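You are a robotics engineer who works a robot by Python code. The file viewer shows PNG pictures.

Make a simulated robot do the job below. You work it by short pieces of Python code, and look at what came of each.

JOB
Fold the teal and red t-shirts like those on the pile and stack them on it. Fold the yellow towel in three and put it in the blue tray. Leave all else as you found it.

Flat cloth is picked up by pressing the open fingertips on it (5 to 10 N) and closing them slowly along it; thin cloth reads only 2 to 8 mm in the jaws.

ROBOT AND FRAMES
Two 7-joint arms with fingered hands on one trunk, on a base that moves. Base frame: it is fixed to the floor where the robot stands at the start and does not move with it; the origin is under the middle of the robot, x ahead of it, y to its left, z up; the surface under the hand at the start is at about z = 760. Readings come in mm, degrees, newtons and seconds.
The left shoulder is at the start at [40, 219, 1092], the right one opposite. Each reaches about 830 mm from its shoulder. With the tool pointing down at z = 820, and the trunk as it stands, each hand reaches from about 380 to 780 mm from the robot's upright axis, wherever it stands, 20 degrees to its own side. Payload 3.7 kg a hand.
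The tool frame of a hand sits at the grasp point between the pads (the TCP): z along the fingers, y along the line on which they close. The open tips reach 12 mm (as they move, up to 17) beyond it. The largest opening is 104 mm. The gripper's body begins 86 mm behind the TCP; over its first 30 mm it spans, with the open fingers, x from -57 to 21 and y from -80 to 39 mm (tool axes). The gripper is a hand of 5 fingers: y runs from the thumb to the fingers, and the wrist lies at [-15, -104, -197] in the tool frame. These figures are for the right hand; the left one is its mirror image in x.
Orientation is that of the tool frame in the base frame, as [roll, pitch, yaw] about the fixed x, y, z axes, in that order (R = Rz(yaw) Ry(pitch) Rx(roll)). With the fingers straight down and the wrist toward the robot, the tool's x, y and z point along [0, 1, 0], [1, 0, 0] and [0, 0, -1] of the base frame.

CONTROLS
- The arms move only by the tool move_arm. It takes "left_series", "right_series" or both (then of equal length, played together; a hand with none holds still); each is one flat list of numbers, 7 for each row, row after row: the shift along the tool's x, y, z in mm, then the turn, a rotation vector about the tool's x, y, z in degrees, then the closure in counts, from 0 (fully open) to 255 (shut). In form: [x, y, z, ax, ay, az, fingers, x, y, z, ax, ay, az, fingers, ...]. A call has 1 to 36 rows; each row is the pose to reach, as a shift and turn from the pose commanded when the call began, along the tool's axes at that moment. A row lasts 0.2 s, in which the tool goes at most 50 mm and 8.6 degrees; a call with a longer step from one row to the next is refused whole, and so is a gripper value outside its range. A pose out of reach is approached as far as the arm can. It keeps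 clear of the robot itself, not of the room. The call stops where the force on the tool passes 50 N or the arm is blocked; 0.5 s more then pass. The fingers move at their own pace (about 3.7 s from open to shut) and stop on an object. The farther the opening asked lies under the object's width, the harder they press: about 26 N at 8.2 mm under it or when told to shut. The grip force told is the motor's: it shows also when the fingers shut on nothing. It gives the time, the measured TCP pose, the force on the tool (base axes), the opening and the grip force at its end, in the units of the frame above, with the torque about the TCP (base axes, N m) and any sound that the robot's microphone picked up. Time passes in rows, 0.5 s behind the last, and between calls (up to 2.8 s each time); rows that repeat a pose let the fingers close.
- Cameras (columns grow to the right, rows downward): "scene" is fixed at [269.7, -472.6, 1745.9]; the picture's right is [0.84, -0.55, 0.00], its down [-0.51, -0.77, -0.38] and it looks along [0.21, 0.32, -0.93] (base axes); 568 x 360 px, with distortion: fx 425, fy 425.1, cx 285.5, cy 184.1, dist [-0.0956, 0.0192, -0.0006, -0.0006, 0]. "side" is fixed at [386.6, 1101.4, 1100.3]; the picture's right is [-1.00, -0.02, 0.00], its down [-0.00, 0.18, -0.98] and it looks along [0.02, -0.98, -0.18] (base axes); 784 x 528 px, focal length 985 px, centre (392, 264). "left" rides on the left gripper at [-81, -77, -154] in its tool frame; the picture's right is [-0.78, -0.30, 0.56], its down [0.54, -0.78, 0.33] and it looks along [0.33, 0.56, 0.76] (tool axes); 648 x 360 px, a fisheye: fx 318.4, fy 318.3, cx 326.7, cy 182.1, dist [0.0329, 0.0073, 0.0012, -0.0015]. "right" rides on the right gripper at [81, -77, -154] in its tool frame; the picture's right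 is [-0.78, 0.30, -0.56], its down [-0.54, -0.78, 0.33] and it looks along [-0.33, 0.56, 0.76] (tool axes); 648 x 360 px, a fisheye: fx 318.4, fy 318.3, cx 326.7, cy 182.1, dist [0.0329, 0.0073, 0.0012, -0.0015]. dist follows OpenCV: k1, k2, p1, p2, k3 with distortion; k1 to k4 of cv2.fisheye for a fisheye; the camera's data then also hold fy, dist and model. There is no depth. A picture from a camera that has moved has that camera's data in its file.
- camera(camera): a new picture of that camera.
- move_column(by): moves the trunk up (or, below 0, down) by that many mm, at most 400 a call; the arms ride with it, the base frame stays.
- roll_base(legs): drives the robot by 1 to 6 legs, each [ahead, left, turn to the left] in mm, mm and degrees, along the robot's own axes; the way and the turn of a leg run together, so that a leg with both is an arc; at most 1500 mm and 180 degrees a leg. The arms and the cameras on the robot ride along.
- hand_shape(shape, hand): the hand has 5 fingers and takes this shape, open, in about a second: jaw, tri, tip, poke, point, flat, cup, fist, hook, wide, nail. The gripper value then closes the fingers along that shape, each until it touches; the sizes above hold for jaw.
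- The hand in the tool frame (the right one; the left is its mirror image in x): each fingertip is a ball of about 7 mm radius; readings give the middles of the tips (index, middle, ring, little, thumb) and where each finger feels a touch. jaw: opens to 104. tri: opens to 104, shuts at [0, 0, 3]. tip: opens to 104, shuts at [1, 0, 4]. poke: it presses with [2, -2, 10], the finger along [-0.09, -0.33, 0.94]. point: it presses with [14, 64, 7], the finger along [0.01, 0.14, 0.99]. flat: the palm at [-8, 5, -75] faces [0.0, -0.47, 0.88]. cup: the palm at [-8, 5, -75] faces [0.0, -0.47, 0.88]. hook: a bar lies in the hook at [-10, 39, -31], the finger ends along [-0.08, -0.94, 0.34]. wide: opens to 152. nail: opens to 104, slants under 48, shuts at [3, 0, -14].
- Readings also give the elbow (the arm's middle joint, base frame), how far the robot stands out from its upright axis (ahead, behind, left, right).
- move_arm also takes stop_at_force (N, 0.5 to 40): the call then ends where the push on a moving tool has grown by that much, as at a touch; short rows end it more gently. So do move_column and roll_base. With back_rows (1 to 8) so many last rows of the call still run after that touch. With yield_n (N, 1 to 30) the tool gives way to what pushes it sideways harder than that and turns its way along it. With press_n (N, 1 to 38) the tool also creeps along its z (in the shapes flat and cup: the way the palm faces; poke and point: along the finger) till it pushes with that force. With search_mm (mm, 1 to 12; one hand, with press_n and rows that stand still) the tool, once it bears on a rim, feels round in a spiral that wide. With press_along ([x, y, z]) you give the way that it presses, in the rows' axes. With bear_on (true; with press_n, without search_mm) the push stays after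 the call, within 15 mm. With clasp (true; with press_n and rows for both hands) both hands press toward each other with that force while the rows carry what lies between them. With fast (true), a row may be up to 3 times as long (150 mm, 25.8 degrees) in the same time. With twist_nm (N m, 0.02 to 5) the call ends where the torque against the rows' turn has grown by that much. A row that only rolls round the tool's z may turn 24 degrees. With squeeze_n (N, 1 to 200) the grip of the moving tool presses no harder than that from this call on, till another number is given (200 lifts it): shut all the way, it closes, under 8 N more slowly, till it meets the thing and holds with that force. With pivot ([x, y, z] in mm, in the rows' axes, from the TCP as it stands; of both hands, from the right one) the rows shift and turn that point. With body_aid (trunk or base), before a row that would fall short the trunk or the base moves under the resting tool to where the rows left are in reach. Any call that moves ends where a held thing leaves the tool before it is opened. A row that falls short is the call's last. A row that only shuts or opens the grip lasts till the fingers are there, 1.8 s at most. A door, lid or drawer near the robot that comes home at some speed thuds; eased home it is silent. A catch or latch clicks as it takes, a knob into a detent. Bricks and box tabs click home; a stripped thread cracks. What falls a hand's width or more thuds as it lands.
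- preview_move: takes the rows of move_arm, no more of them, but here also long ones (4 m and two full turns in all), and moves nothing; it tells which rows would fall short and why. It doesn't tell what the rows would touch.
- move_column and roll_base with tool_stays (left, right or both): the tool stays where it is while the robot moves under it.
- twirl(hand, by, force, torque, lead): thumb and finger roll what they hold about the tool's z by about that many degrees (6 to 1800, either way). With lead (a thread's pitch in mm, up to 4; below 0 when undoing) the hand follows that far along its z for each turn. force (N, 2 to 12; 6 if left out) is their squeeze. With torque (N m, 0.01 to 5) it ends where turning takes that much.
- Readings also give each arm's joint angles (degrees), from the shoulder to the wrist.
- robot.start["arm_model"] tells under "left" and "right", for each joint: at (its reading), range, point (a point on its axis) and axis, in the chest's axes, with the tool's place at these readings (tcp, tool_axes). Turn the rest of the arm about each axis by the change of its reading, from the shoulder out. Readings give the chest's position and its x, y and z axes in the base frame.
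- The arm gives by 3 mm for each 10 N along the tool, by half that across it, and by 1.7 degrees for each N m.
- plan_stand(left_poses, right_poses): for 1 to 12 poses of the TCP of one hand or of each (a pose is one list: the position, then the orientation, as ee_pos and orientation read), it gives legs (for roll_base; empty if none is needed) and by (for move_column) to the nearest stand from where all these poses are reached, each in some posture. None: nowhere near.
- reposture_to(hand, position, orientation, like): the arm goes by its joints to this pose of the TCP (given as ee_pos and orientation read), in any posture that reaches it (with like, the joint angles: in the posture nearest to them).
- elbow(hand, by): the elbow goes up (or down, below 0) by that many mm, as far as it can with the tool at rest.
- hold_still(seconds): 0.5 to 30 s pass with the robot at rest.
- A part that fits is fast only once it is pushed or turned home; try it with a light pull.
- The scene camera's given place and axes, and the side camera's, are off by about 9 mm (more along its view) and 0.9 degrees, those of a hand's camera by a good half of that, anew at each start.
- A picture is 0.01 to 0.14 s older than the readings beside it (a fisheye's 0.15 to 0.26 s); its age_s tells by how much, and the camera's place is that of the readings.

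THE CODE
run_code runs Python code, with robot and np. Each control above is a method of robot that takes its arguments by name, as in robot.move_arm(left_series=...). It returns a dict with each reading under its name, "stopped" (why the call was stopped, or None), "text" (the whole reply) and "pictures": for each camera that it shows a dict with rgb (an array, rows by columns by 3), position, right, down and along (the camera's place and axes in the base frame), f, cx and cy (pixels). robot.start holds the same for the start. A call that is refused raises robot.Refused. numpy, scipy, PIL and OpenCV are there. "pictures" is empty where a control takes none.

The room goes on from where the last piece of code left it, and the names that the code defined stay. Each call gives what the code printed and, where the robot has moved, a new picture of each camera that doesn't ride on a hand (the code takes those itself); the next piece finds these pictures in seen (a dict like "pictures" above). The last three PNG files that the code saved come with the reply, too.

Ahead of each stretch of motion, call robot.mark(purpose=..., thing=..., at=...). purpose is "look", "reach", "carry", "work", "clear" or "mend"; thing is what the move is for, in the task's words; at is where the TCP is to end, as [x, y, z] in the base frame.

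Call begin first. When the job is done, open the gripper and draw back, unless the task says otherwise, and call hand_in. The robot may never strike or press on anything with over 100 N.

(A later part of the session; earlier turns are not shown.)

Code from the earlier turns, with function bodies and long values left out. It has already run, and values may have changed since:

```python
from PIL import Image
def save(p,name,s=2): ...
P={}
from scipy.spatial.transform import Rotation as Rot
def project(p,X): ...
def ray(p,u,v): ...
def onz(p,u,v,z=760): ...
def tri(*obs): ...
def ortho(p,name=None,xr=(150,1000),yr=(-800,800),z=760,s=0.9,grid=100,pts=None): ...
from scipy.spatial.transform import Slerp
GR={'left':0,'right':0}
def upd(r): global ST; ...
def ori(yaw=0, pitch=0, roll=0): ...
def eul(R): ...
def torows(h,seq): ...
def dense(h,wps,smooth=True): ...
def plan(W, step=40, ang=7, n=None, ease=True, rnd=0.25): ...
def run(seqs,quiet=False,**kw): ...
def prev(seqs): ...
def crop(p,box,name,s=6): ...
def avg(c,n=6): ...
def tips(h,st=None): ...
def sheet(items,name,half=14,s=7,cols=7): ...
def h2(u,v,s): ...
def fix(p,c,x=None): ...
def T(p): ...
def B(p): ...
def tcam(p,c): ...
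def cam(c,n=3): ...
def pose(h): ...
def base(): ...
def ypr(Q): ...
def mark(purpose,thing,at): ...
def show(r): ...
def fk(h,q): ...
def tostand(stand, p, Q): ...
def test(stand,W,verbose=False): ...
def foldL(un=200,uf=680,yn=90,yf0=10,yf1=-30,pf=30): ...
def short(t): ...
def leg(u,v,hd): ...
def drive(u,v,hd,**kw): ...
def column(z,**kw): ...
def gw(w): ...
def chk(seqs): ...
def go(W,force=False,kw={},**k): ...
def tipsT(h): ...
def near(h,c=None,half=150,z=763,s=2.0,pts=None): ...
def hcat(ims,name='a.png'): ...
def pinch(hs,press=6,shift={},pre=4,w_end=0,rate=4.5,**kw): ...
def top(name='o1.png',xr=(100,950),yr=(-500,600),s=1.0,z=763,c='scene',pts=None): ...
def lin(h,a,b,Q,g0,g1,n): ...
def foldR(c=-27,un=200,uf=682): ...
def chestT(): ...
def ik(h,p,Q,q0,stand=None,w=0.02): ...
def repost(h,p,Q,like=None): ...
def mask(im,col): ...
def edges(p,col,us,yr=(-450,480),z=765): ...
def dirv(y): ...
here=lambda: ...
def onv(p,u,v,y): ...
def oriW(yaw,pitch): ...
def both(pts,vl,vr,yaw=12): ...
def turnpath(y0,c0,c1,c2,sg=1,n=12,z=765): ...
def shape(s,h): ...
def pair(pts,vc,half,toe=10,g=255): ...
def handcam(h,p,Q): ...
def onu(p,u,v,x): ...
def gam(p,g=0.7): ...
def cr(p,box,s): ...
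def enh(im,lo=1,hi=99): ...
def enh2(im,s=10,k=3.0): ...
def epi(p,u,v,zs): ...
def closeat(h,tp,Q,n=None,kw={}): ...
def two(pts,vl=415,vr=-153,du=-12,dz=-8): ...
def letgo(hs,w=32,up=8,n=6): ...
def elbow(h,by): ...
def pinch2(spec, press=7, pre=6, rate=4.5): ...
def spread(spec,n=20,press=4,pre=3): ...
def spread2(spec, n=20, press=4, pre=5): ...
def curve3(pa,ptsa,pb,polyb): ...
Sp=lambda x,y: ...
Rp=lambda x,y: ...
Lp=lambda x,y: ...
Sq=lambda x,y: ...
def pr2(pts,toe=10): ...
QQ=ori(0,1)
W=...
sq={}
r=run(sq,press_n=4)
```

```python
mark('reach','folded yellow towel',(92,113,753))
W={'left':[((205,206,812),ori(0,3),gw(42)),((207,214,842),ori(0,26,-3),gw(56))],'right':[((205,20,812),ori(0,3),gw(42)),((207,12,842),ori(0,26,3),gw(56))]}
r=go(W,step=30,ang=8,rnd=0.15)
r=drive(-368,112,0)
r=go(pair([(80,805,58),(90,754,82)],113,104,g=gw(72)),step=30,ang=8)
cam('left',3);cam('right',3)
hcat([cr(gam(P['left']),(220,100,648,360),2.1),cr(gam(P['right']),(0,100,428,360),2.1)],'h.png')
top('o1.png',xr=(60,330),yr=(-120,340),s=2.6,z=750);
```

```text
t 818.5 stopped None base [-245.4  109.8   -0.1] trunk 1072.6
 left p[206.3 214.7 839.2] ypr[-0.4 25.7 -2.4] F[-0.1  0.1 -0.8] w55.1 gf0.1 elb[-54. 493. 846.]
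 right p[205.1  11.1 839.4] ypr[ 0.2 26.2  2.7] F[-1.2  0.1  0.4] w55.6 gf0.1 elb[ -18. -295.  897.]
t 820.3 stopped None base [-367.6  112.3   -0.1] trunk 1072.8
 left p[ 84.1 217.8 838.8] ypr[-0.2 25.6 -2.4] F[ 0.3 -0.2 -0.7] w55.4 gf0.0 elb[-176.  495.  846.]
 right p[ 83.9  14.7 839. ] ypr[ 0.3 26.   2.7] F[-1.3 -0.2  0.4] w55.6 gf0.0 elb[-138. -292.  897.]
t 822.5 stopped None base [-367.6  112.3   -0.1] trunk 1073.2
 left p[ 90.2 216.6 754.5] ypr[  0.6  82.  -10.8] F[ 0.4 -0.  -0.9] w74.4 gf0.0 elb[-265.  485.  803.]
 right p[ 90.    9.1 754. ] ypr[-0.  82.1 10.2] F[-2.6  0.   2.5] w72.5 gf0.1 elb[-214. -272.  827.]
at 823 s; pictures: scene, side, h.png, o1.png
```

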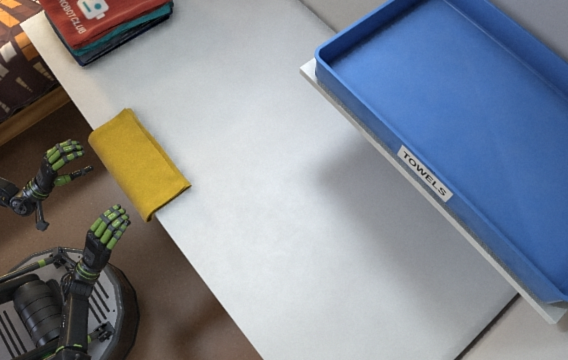

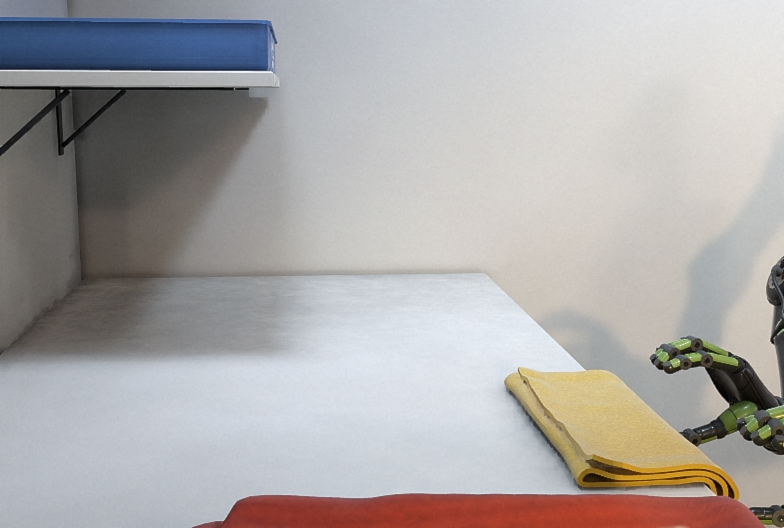

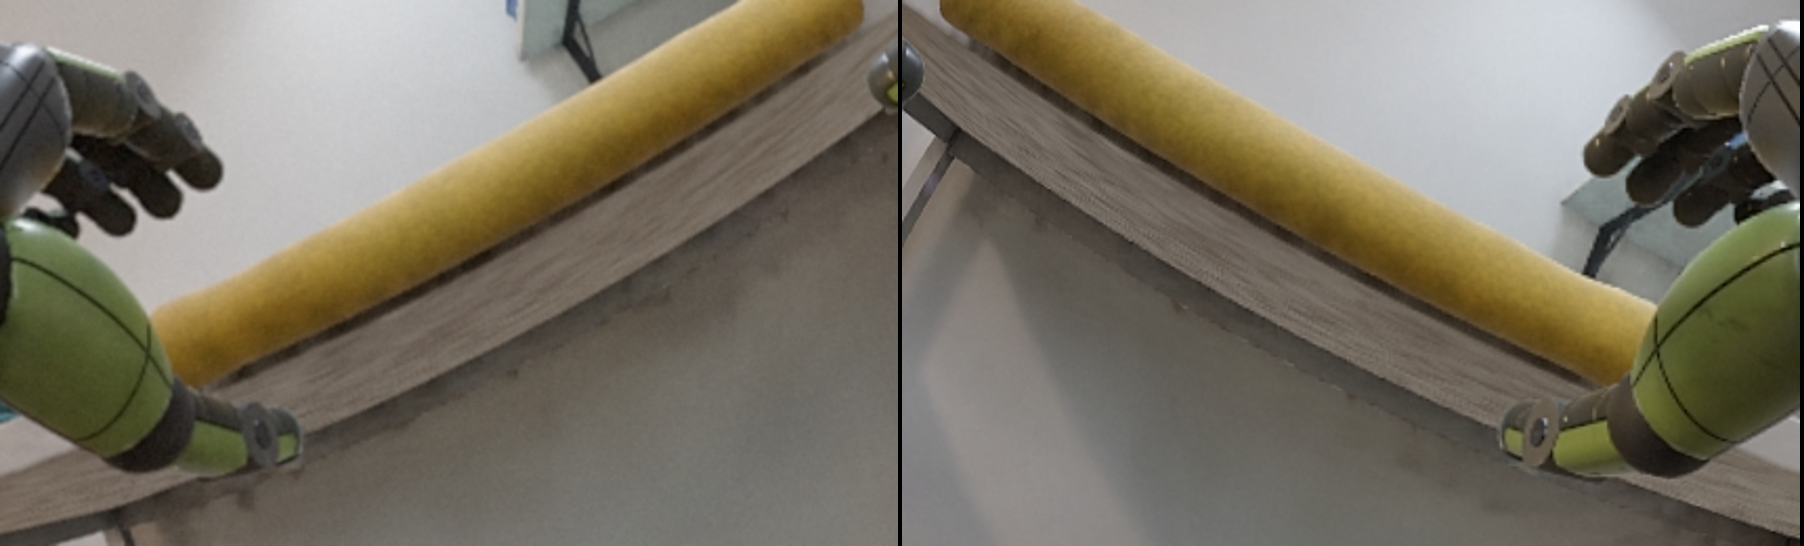

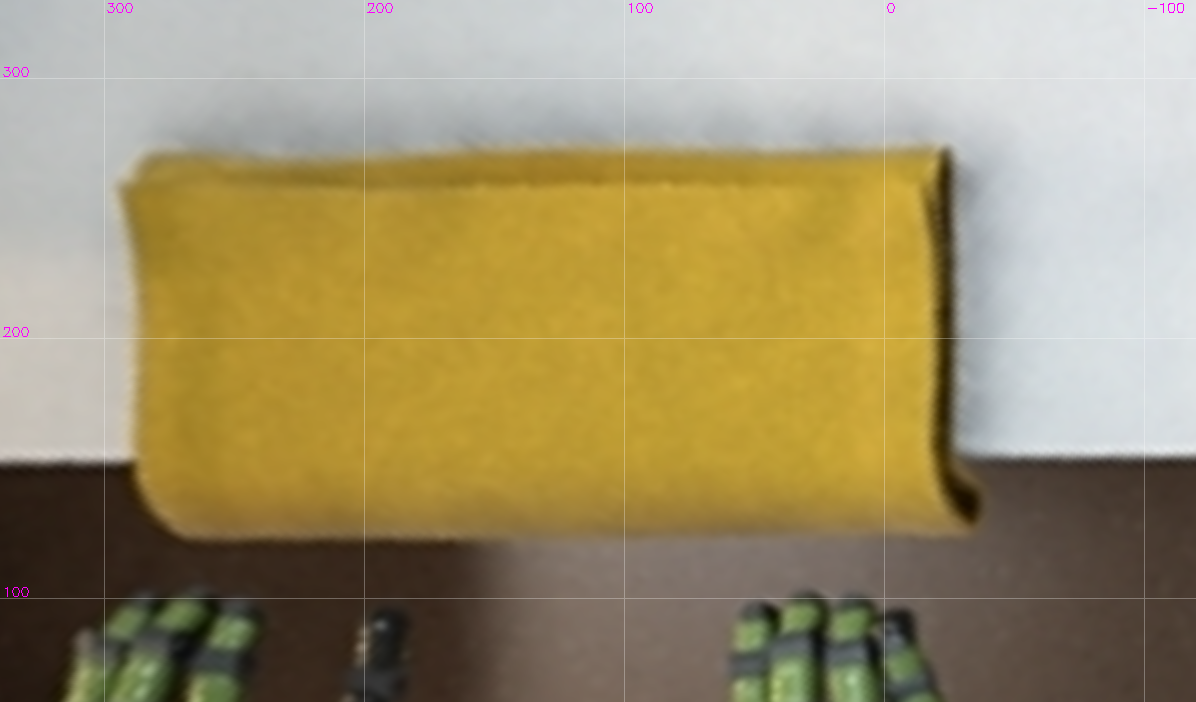

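```python
mark('reach','folded yellow towel',(140,113,773))
sq={}
for h,Q,u,v in (('left',ori(0,82,-10),140,217),('right',ori(0,82,10),140,9)):
    a=np.array((u,v,756.)); b=np.array((u+1,v,773.))
    sq[h]=lin(h,pose(h)[0],a,Q,gw(72),gw(70),4)+lin(h,a,b,Q,gw(70),gw(16),10)+lin(h,b,b,Q,gw(16),255,3)+[(b,Q,255)]*3
assert chk(sq); r=run(sq)
cam('left',3);cam('right',3)
hcat([cr(gam(P['left']),(240,100,560,360),2.8),cr(gam(P['right']),(90,100,410,360),2.8)],'h.png')
hcat([cr(cam('side',3),(480,320,784,528),4)],'b.png')
```

```text
t 827.5 stopped None base [-367.6  112.3   -0.1] trunk 1073.0
 left p[139.9 217.4 773.7] ypr[ -0.1  81.9 -10. ] F[-0.2 -1.6  1.3] w1.3 gf26.2 elb[-237.  478.  806.]
 right p[140.9   9.6 774.1] ypr[-0.1 82.1 10.2] F[-2.6  1.8  3.7] w4.9 gf26.5 elb[-188. -266.  836.]
at 828 s; pictures: scene, side, h.png, b.png
```

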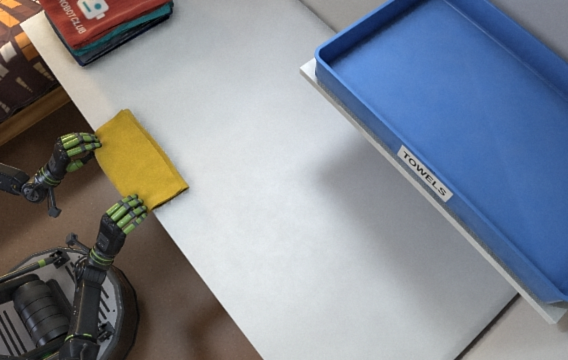

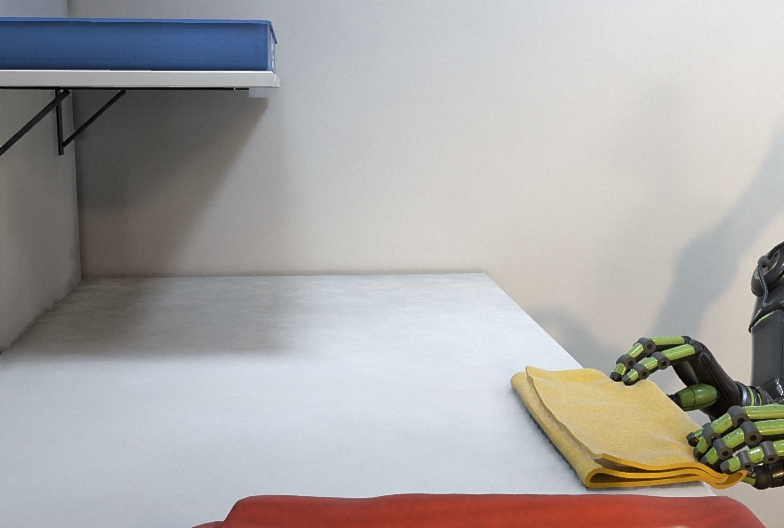

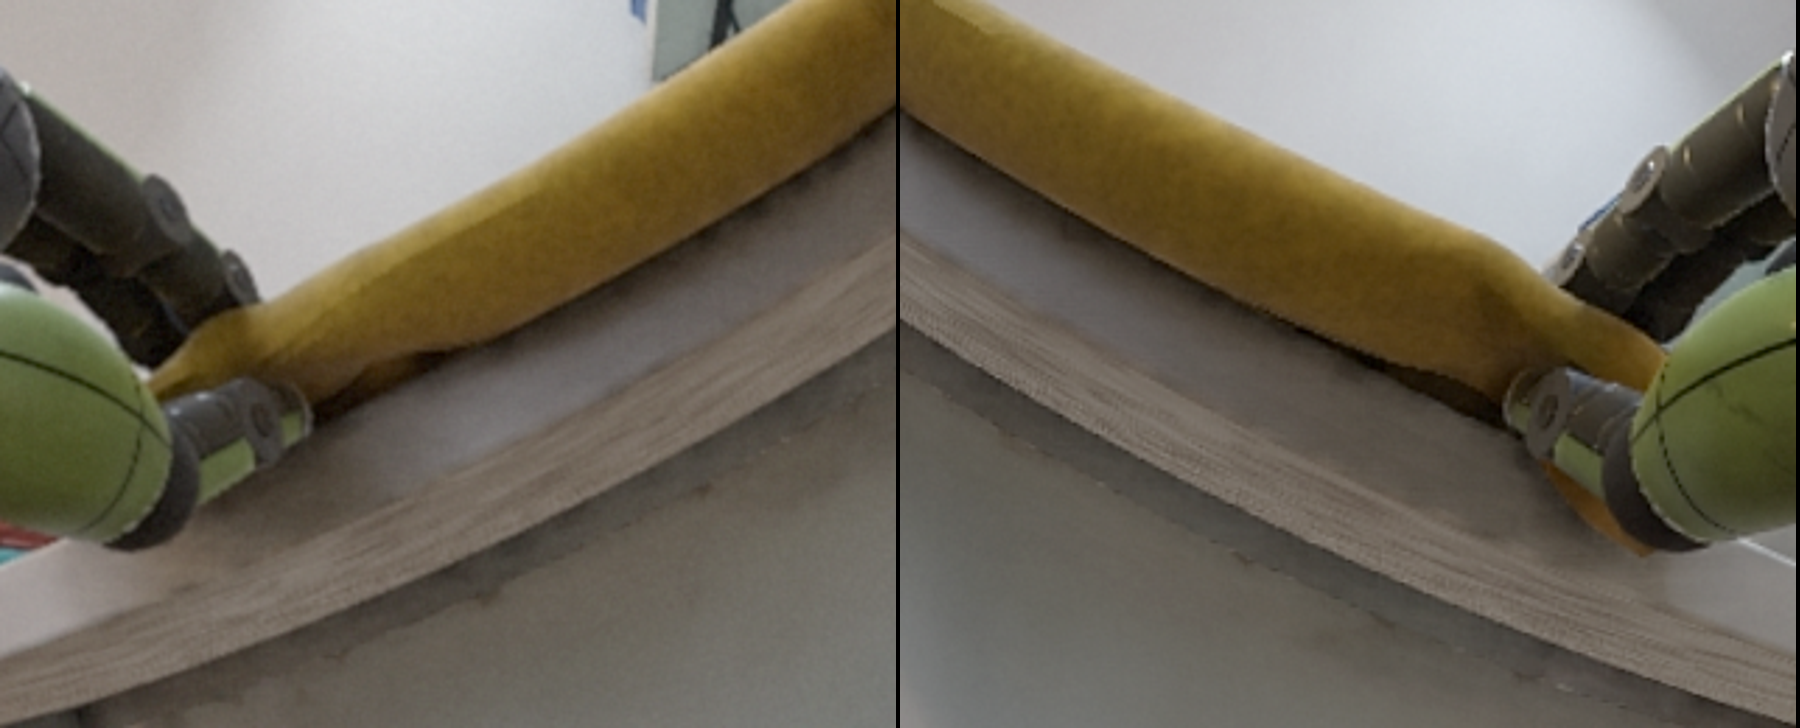

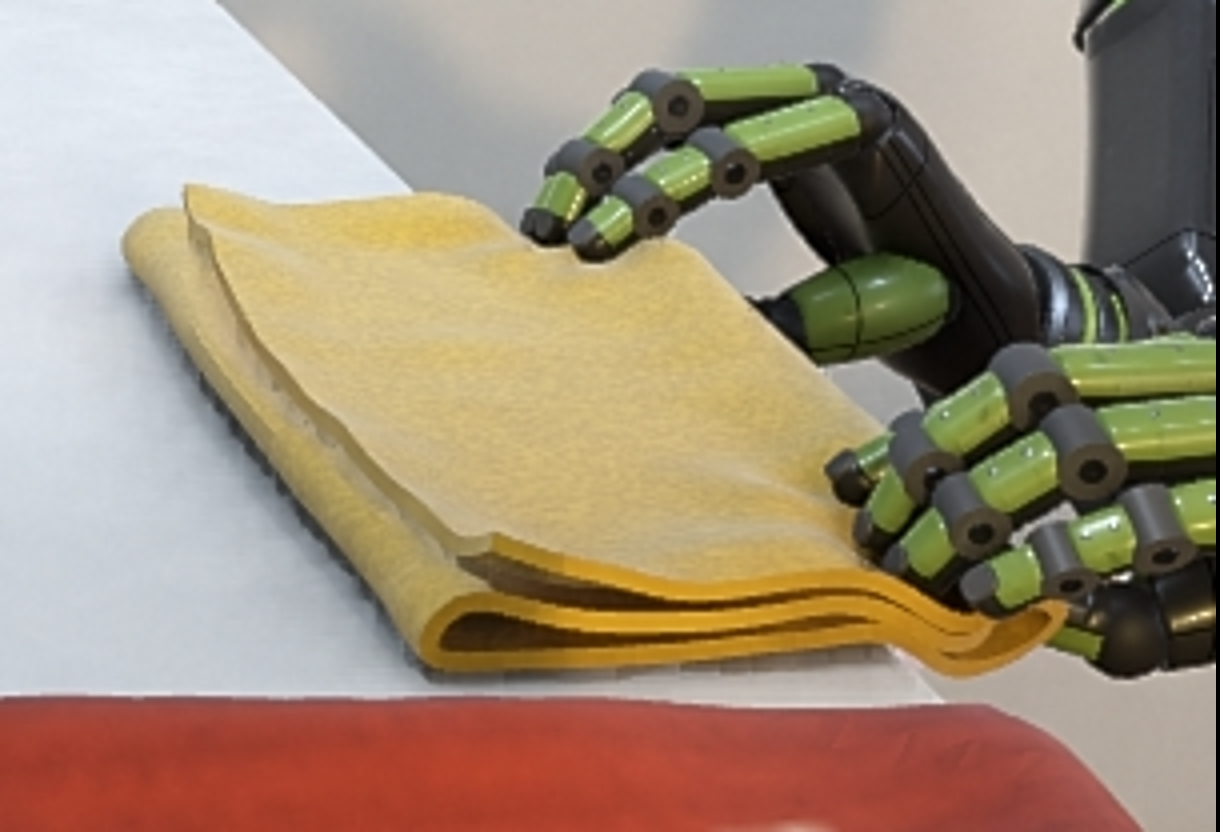

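```python
p=cam('scene',6)
hcat([ortho(p,None,xr=(500,920),yr=(-760,-120),z=1182,s=1.4,grid=50),ortho(p,None,xr=(500,920),yr=(-760,-120),z=1126,s=1.4,grid=50)],'o1.png')
lay=[(790,1345,30),(805,1266,30),(780,1240,30),(735,1195,28),(690,1160,26),(672,1148,25)]
for S in [(30,-190,-12,1230),(50,-220,-10,1230),(55,-200,-14,1230),(55,-250,-8,1230)]:
    print(S,short(test(S,pair(lay,-365,104))))
```

```text
(30, -190, -12, 1230) R:1,2:the arm is s
(50, -220, -10, 1230) ok
(55, -200, -14, 1230) R:1:the arm is s
(55, -250, -8, 1230) ok
at 828 s; pictures: scene, side, o1.png
```

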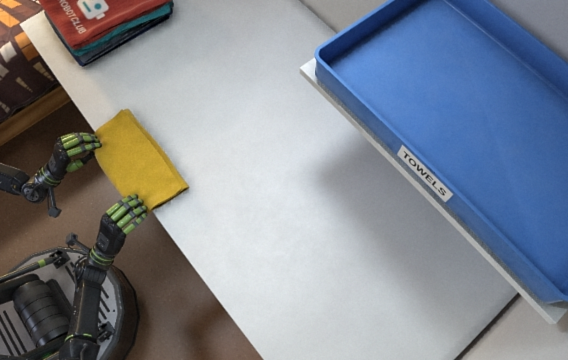

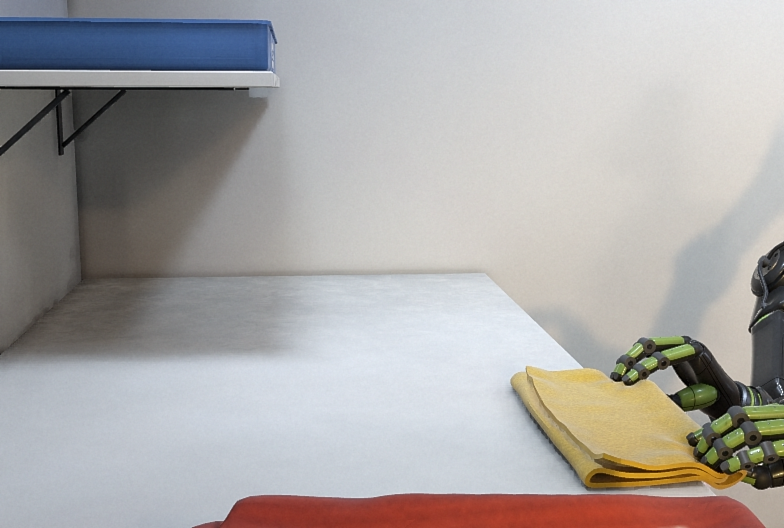

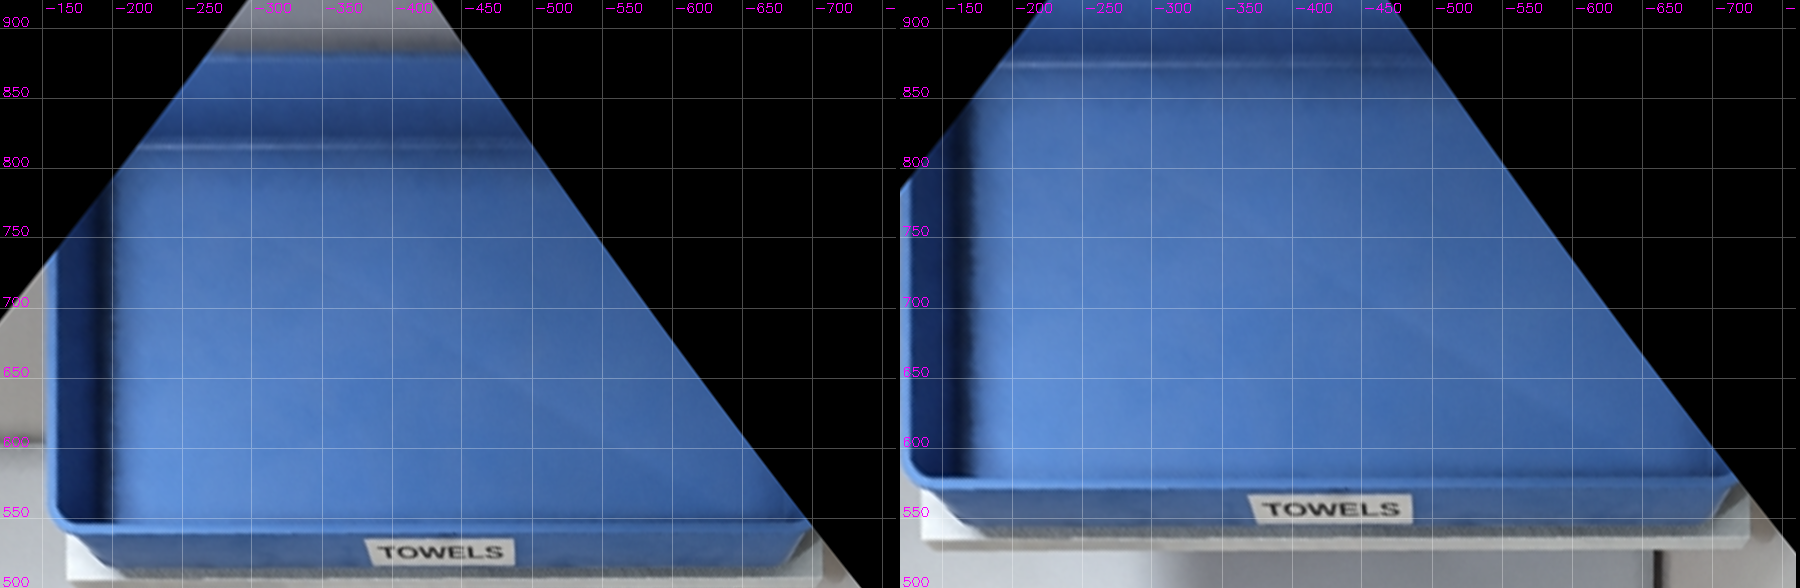

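```python
mark('carry','folded yellow towel',(250,113,1195))
W=pair([(144,800,78),(160,865,62),(195,970,45),(235,1090,36)],113,104)
r=go(W,step=30,ang=6)
hcat([cr(cam('side',1),(500,0,784,330),3)],'b.png')
cam('left',1);cam('right',1)
hcat([cr(gam(P['left']),(0,0,648,360),1.4),cr(gam(P['right']),(0,0,648,360),1.4)],'h.png')
```

```text
t 831.0 stopped None base [-367.6  112.3   -0.1] trunk 1072.6
 left p[ 234.6  216.8 1089.2] ypr[ 0.  36.3 -9.9] F[ 0.1 -1.2 -1.5] w0.0 gf26.1 elb[-53. 468. 990.]
 right p[ 235.5    8.6 1089.2] ypr[-0.  35.9  9.9] F[-1.8  1.1  0.4] w2.6 gf25.1 elb[ -61. -278. 1042.]
at 832 s; pictures: scene, side, b.png, h.png
```

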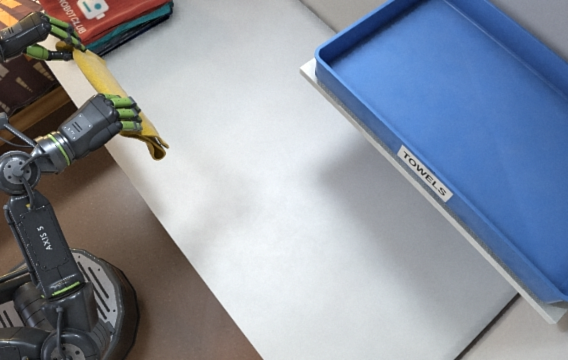

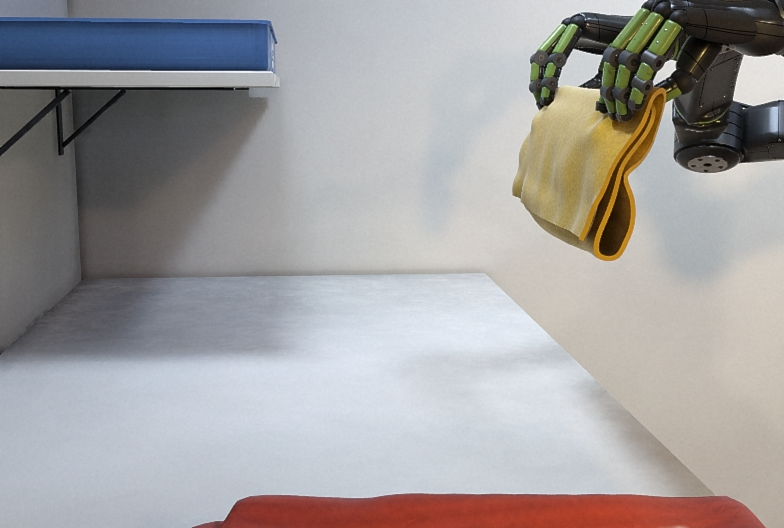

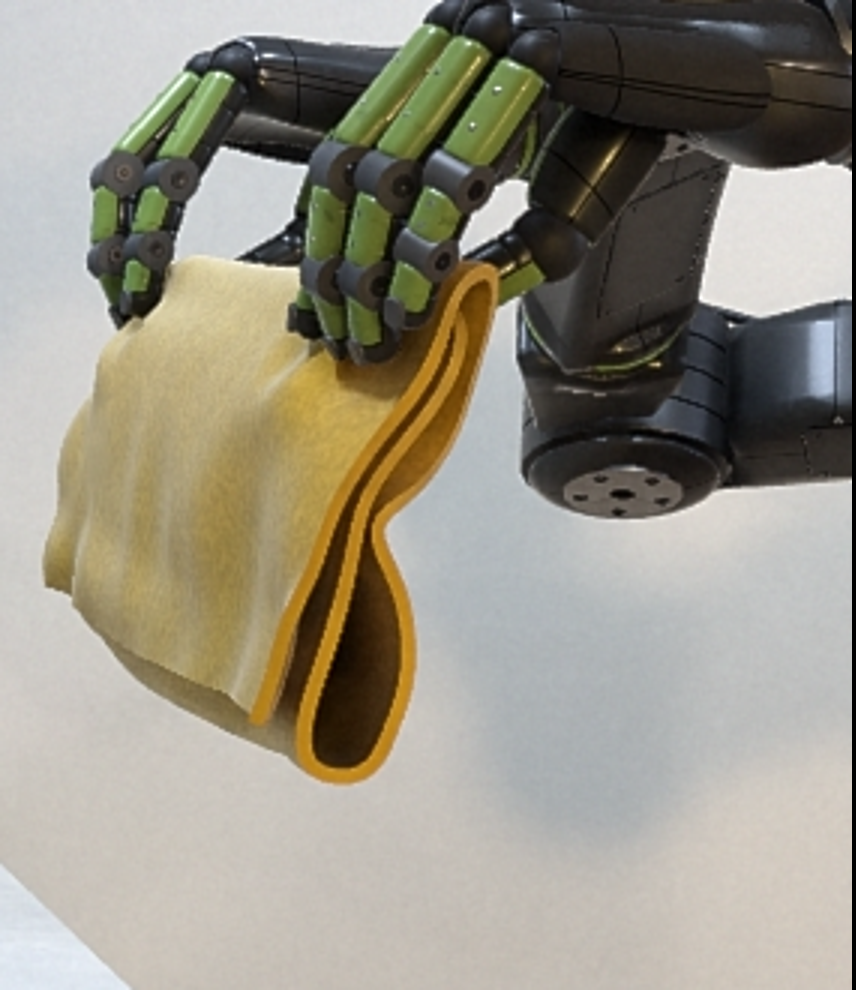

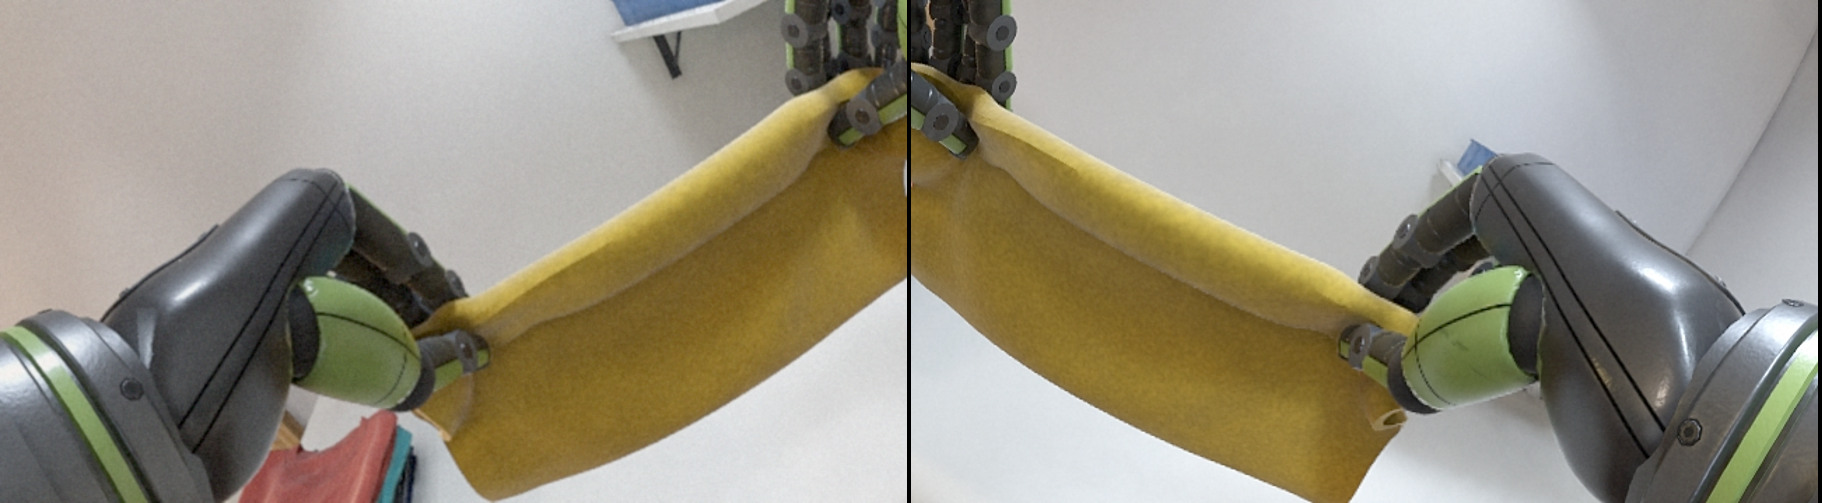

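```python
mark('carry','folded yellow towel',(680,-335,1350))
r=go(pair([(262,1192,33)],113,104),step=30,ang=6)
r=column(1230)
if not r.get('stopped'): r=drive(48,-215,-10)
cam('left',1);cam('right',1)
hcat([cr(gam(P['left']),(0,0,648,360),1.4),cr(gam(P['right']),(0,0,648,360),1.4)],'h.png')
```

```text
t 834.0 stopped None base [-367.6  112.3   -0.1] trunk 1073.2
 left p[ 262.2  217.1 1192. ] ypr[  0.2  33.1 -10. ] F[ 0.2 -1.4 -1.2] w0.0 gf26.2 elb[ -26.  433. 1075.]
 right p[ 262.1    8.5 1191.4] ypr[-0.  32.9 10.1] F[-1.5  1.2  0.1] w1.6 gf25.9 elb[ -41. -241. 1112.]
t 836.7 stopped None base [-367.6  112.3   -0.1] trunk 1229.4
 left p[ 262.8  217.  1347.9] ypr[ 0.4 33.1 -9.9] F[-0.  -0.1 -1.7] w0.0 gf26.1 elb[ -25.  434. 1232.]
 right p[ 262.2    9.1 1348.1] ypr[-0.  32.9 10.1] F[-1.5  0.6  0.2] w1.6 gf26.0 elb[ -43. -242. 1270.]
t 840.9 stopped None base [  52.4 -219.4  -10.2] trunk 1229.2
 left p[ 688.9 -225.  1348.5] ypr[-9.6 33.  -9.9] F[-0.1 -0.5 -1.1] w0.0 gf26.0 elb[ 442.   39. 1232.]
 right p[ 653.1 -429.8 1347.9] ypr[-10.3  33.   10.1] F[-1.3  1.5  0.6] w1.3 gf26.1 elb[ 310. -623. 1270.]
at 841 s; pictures: scene, side, h.png
```

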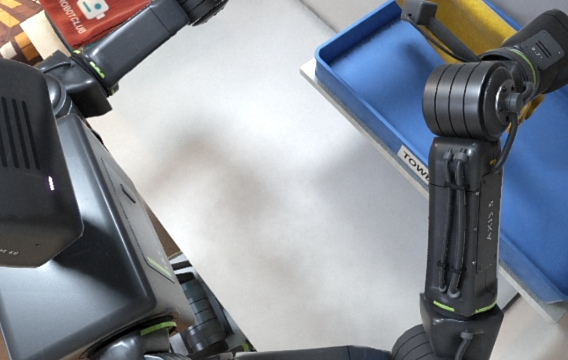

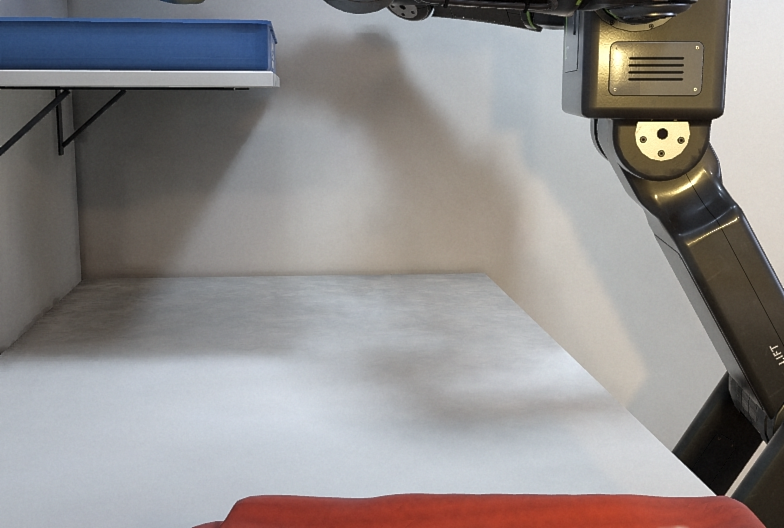

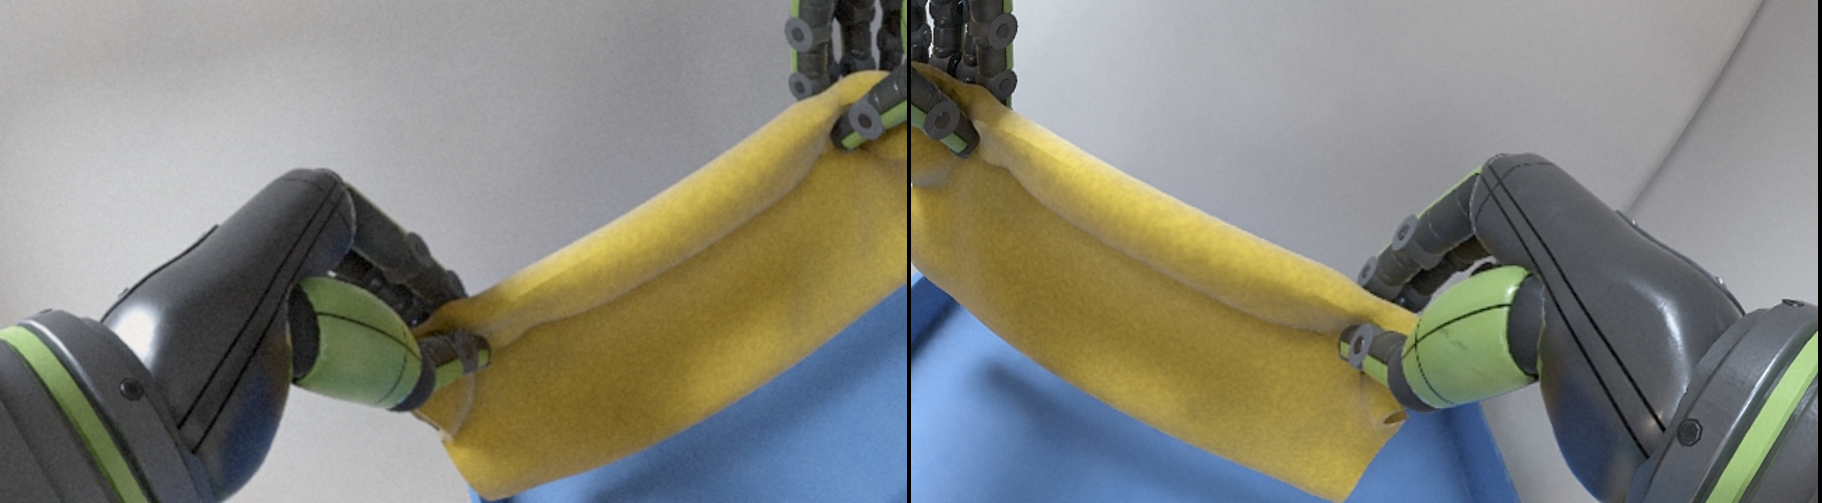

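```python
mark('carry','folded yellow towel',(688,-352,1152))
W=pair([(780,1295,33),(796,1254,33),(778,1233,32),(738,1196,31),(704,1167,30),(688,1153,29)],-352,104)
r=go(W,step=18,ang=4,rnd=0.15)
cam('left',2);cam('right',2)
hcat([cr(gam(P['left']),(0,0,648,360),1.4),cr(gam(P['right']),(0,0,648,360),1.4)],'h.png')
Image.fromarray(cr(cam('scene',3),(300,0,568,240),4)).save('b.png')
```

```text
t 845.9 stopped None base [  52.4 -219.4  -10.2] trunk 1229.4
 left p[ 687.6 -248.1 1154.3] ypr[ -0.1  29.3 -10.1] F[ 0.2 -1.5  1.4] w0.0 gf26.6 elb[ 420.   38. 1116.]
 right p[ 687.6 -456.1 1153.7] ypr[-0.4 29.4 10. ] F[-1.4  1.9  0.7] w1.3 gf26.2 elb[ 275. -655. 1155.]
at 846 s; pictures: scene, side, h.png, b.png
```

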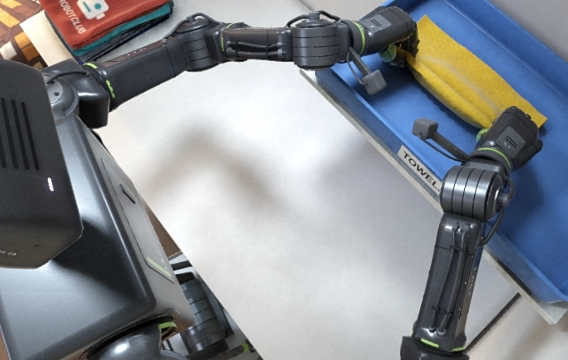

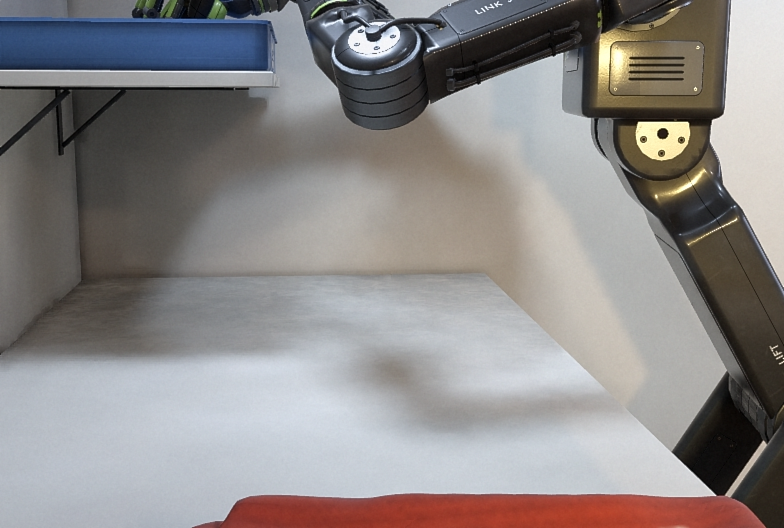

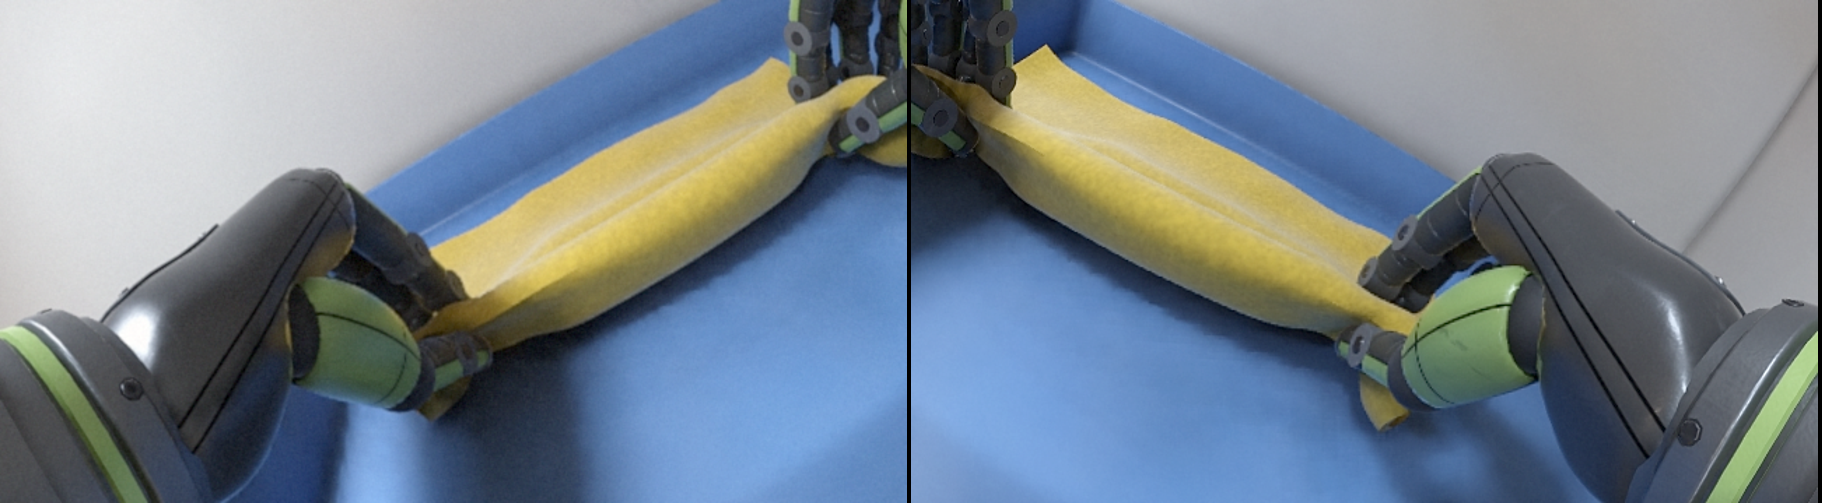

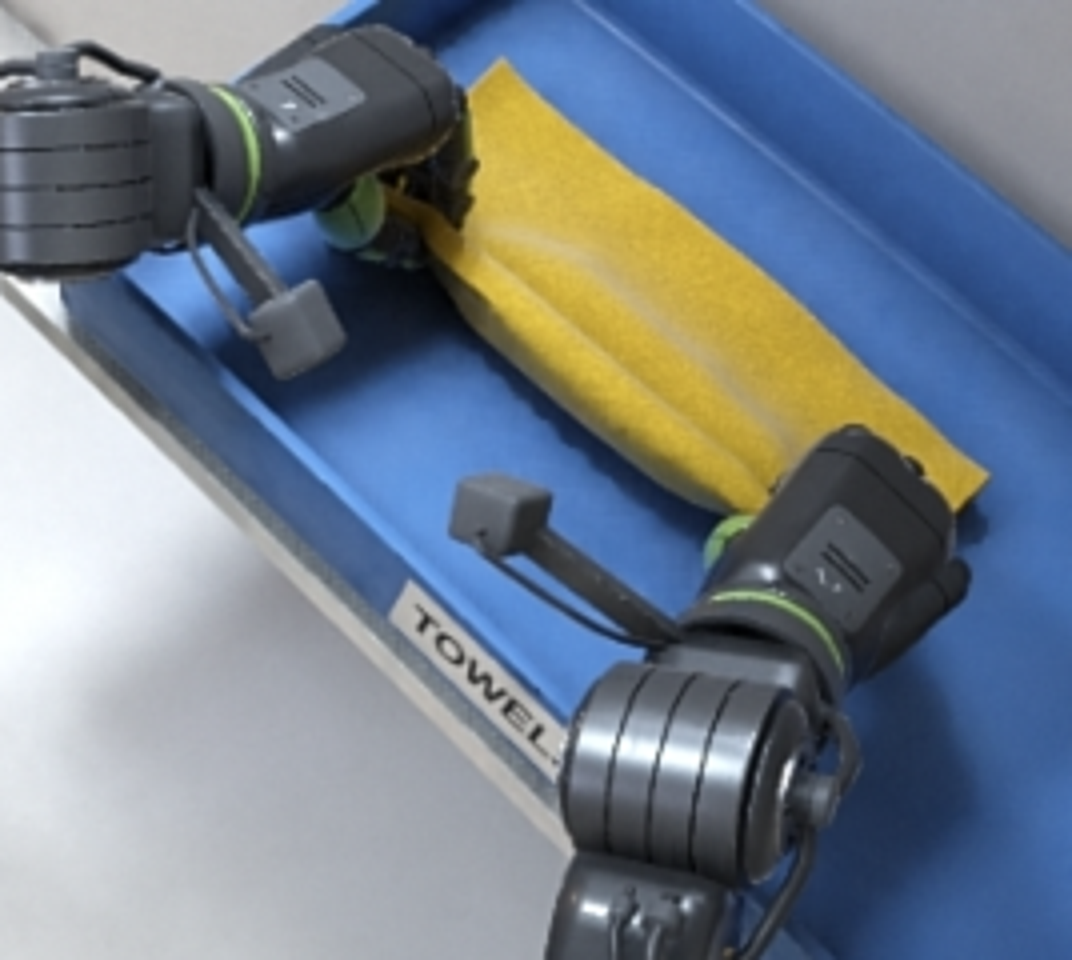

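```python
mark('clear','folded yellow towel',(645,-352,1235))
sq={}
for h,v,sg in (('left',-248,-1),('right',-456,1)):
    p,Q=pose(h); Q1=ori(0,27,sg*10); Q2=ori(0,21,sg*8); Q3=ori(0,12,sg*5)
    a=np.array((677,v,1152.)); b=np.array((671,v,1161.)); c=np.array((648,v,1166.))
    s1=Slerp([0,1],Rot.concatenate([Q1,Q2])); s2=Slerp([0,1],Rot.concatenate([Q2,Q3]))
    s=lin(h,p,a,Q1,255,255,3)
    s+=[(a+(b-a)*t,s1(t),232+(gw(36)-232)*t) for t in np.arange(1,8)/7]
    s+=[(b+(c-b)*t,s2(t),gw(36)+(gw(44)-gw(36))*t) for t in np.arange(1,5)/4]
    sq[h]=s
assert chk(sq); r=run(sq)
cam('left',2);cam('right',2)
hcat([cr(gam(P['left']),(0,0,648,360),1.4),cr(gam(P['right']),(0,0,648,360),1.4)],'h.png')
Image.fromarray(cr(cam('scene',3),(300,0,568,240),4)).save('b.png')
```

```text
t 849.8 stopped None base [  52.4 -219.4  -10.2] trunk 1230.1
 left p[ 647.6 -248.5 1165.2] ypr[ 0.1 11.8 -4.9] F[ 0.6 -0.2 -0.7] w43.7 gf0.2 elb[ 436.    6. 1156.]
 right p[ 648.2 -455.2 1165.7] ypr[ 0.3 11.7  4.9] F[-0.4  0.2 -0.2] w42.9 gf0.0 elb[ 296. -644. 1203.]
at 850 s; pictures: scene, side, h.png, b.png
```

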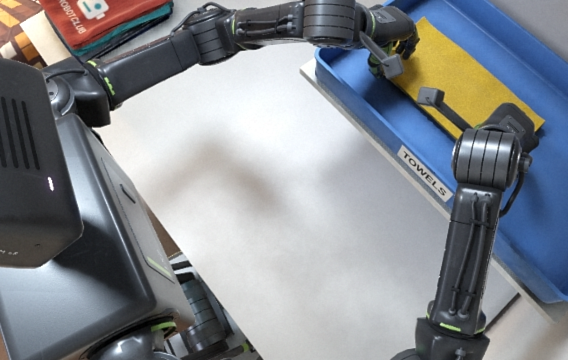

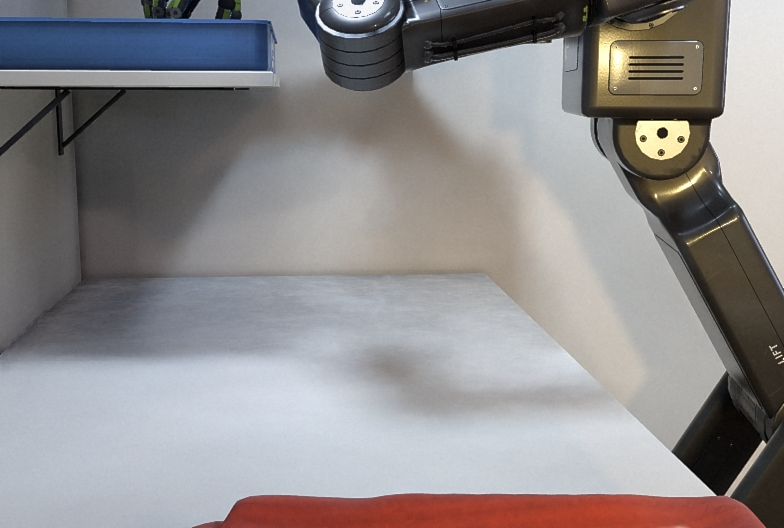

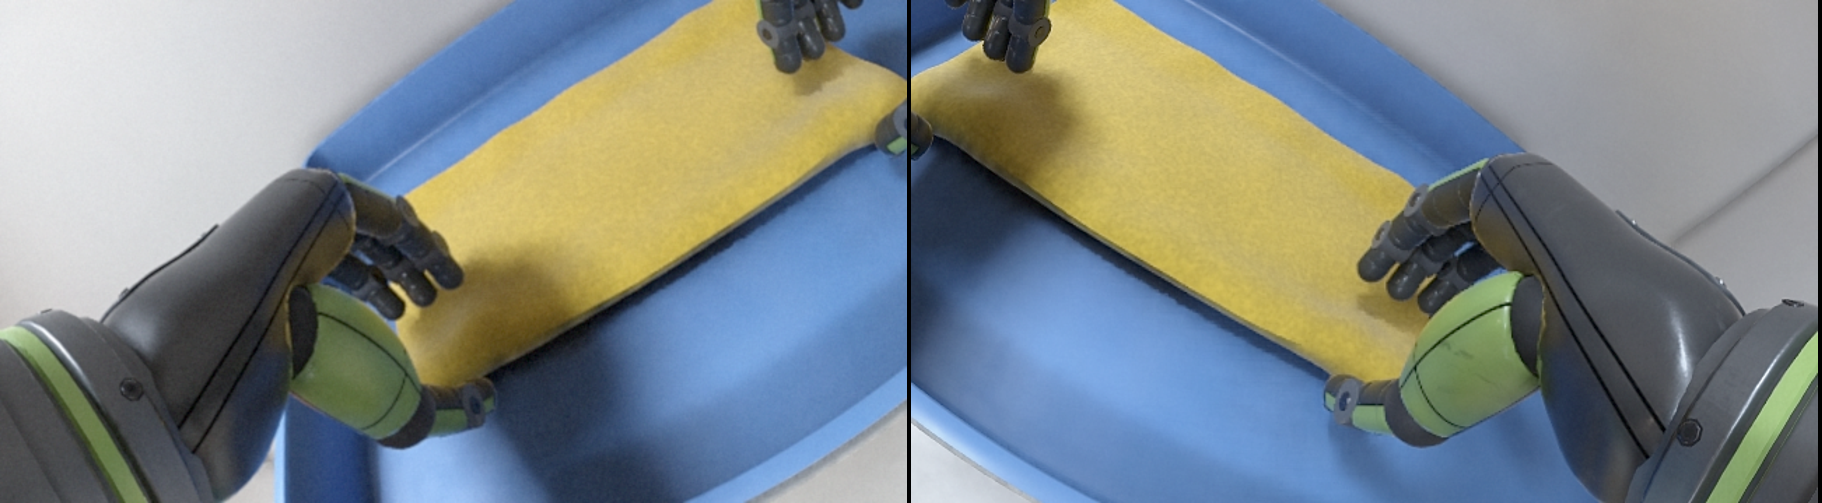

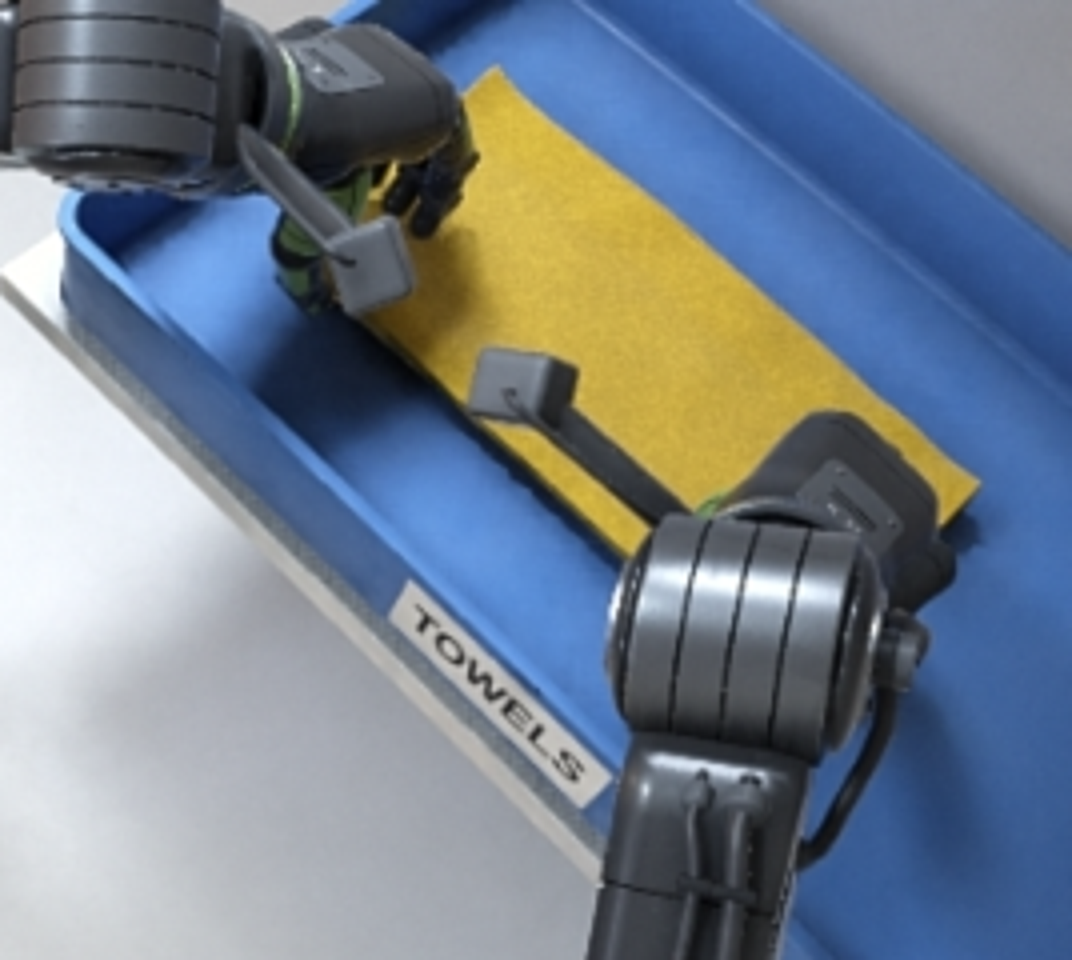

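```python
print(pose('left')); print(pose('right')); print(here()); print(GR)
```

```text
(array([ 647.6, -248.5, 1165.2]), Rotation.from_matrix(array([[ 0. ,  1. ,  0.2],
                            [ 1. ,  0. , -0.1],
                            [-0.1,  0.2, -1. ]])))
(array([ 648.2, -455.2, 1165.7]), Rotation.from_matrix(array([[-0. ,  1. ,  0.2],
                            [ 1. ,  0. ,  0.1],
                            [ 0.1,  0.2, -1. ]])))
(np.float64(52.35918028654774), np.float64(-219.4071927711596), np.float64(-10.2), 1230.1)
{'left': 147, 'right': 147}
at 850 s; pictures: none, as the robot has not moved
```

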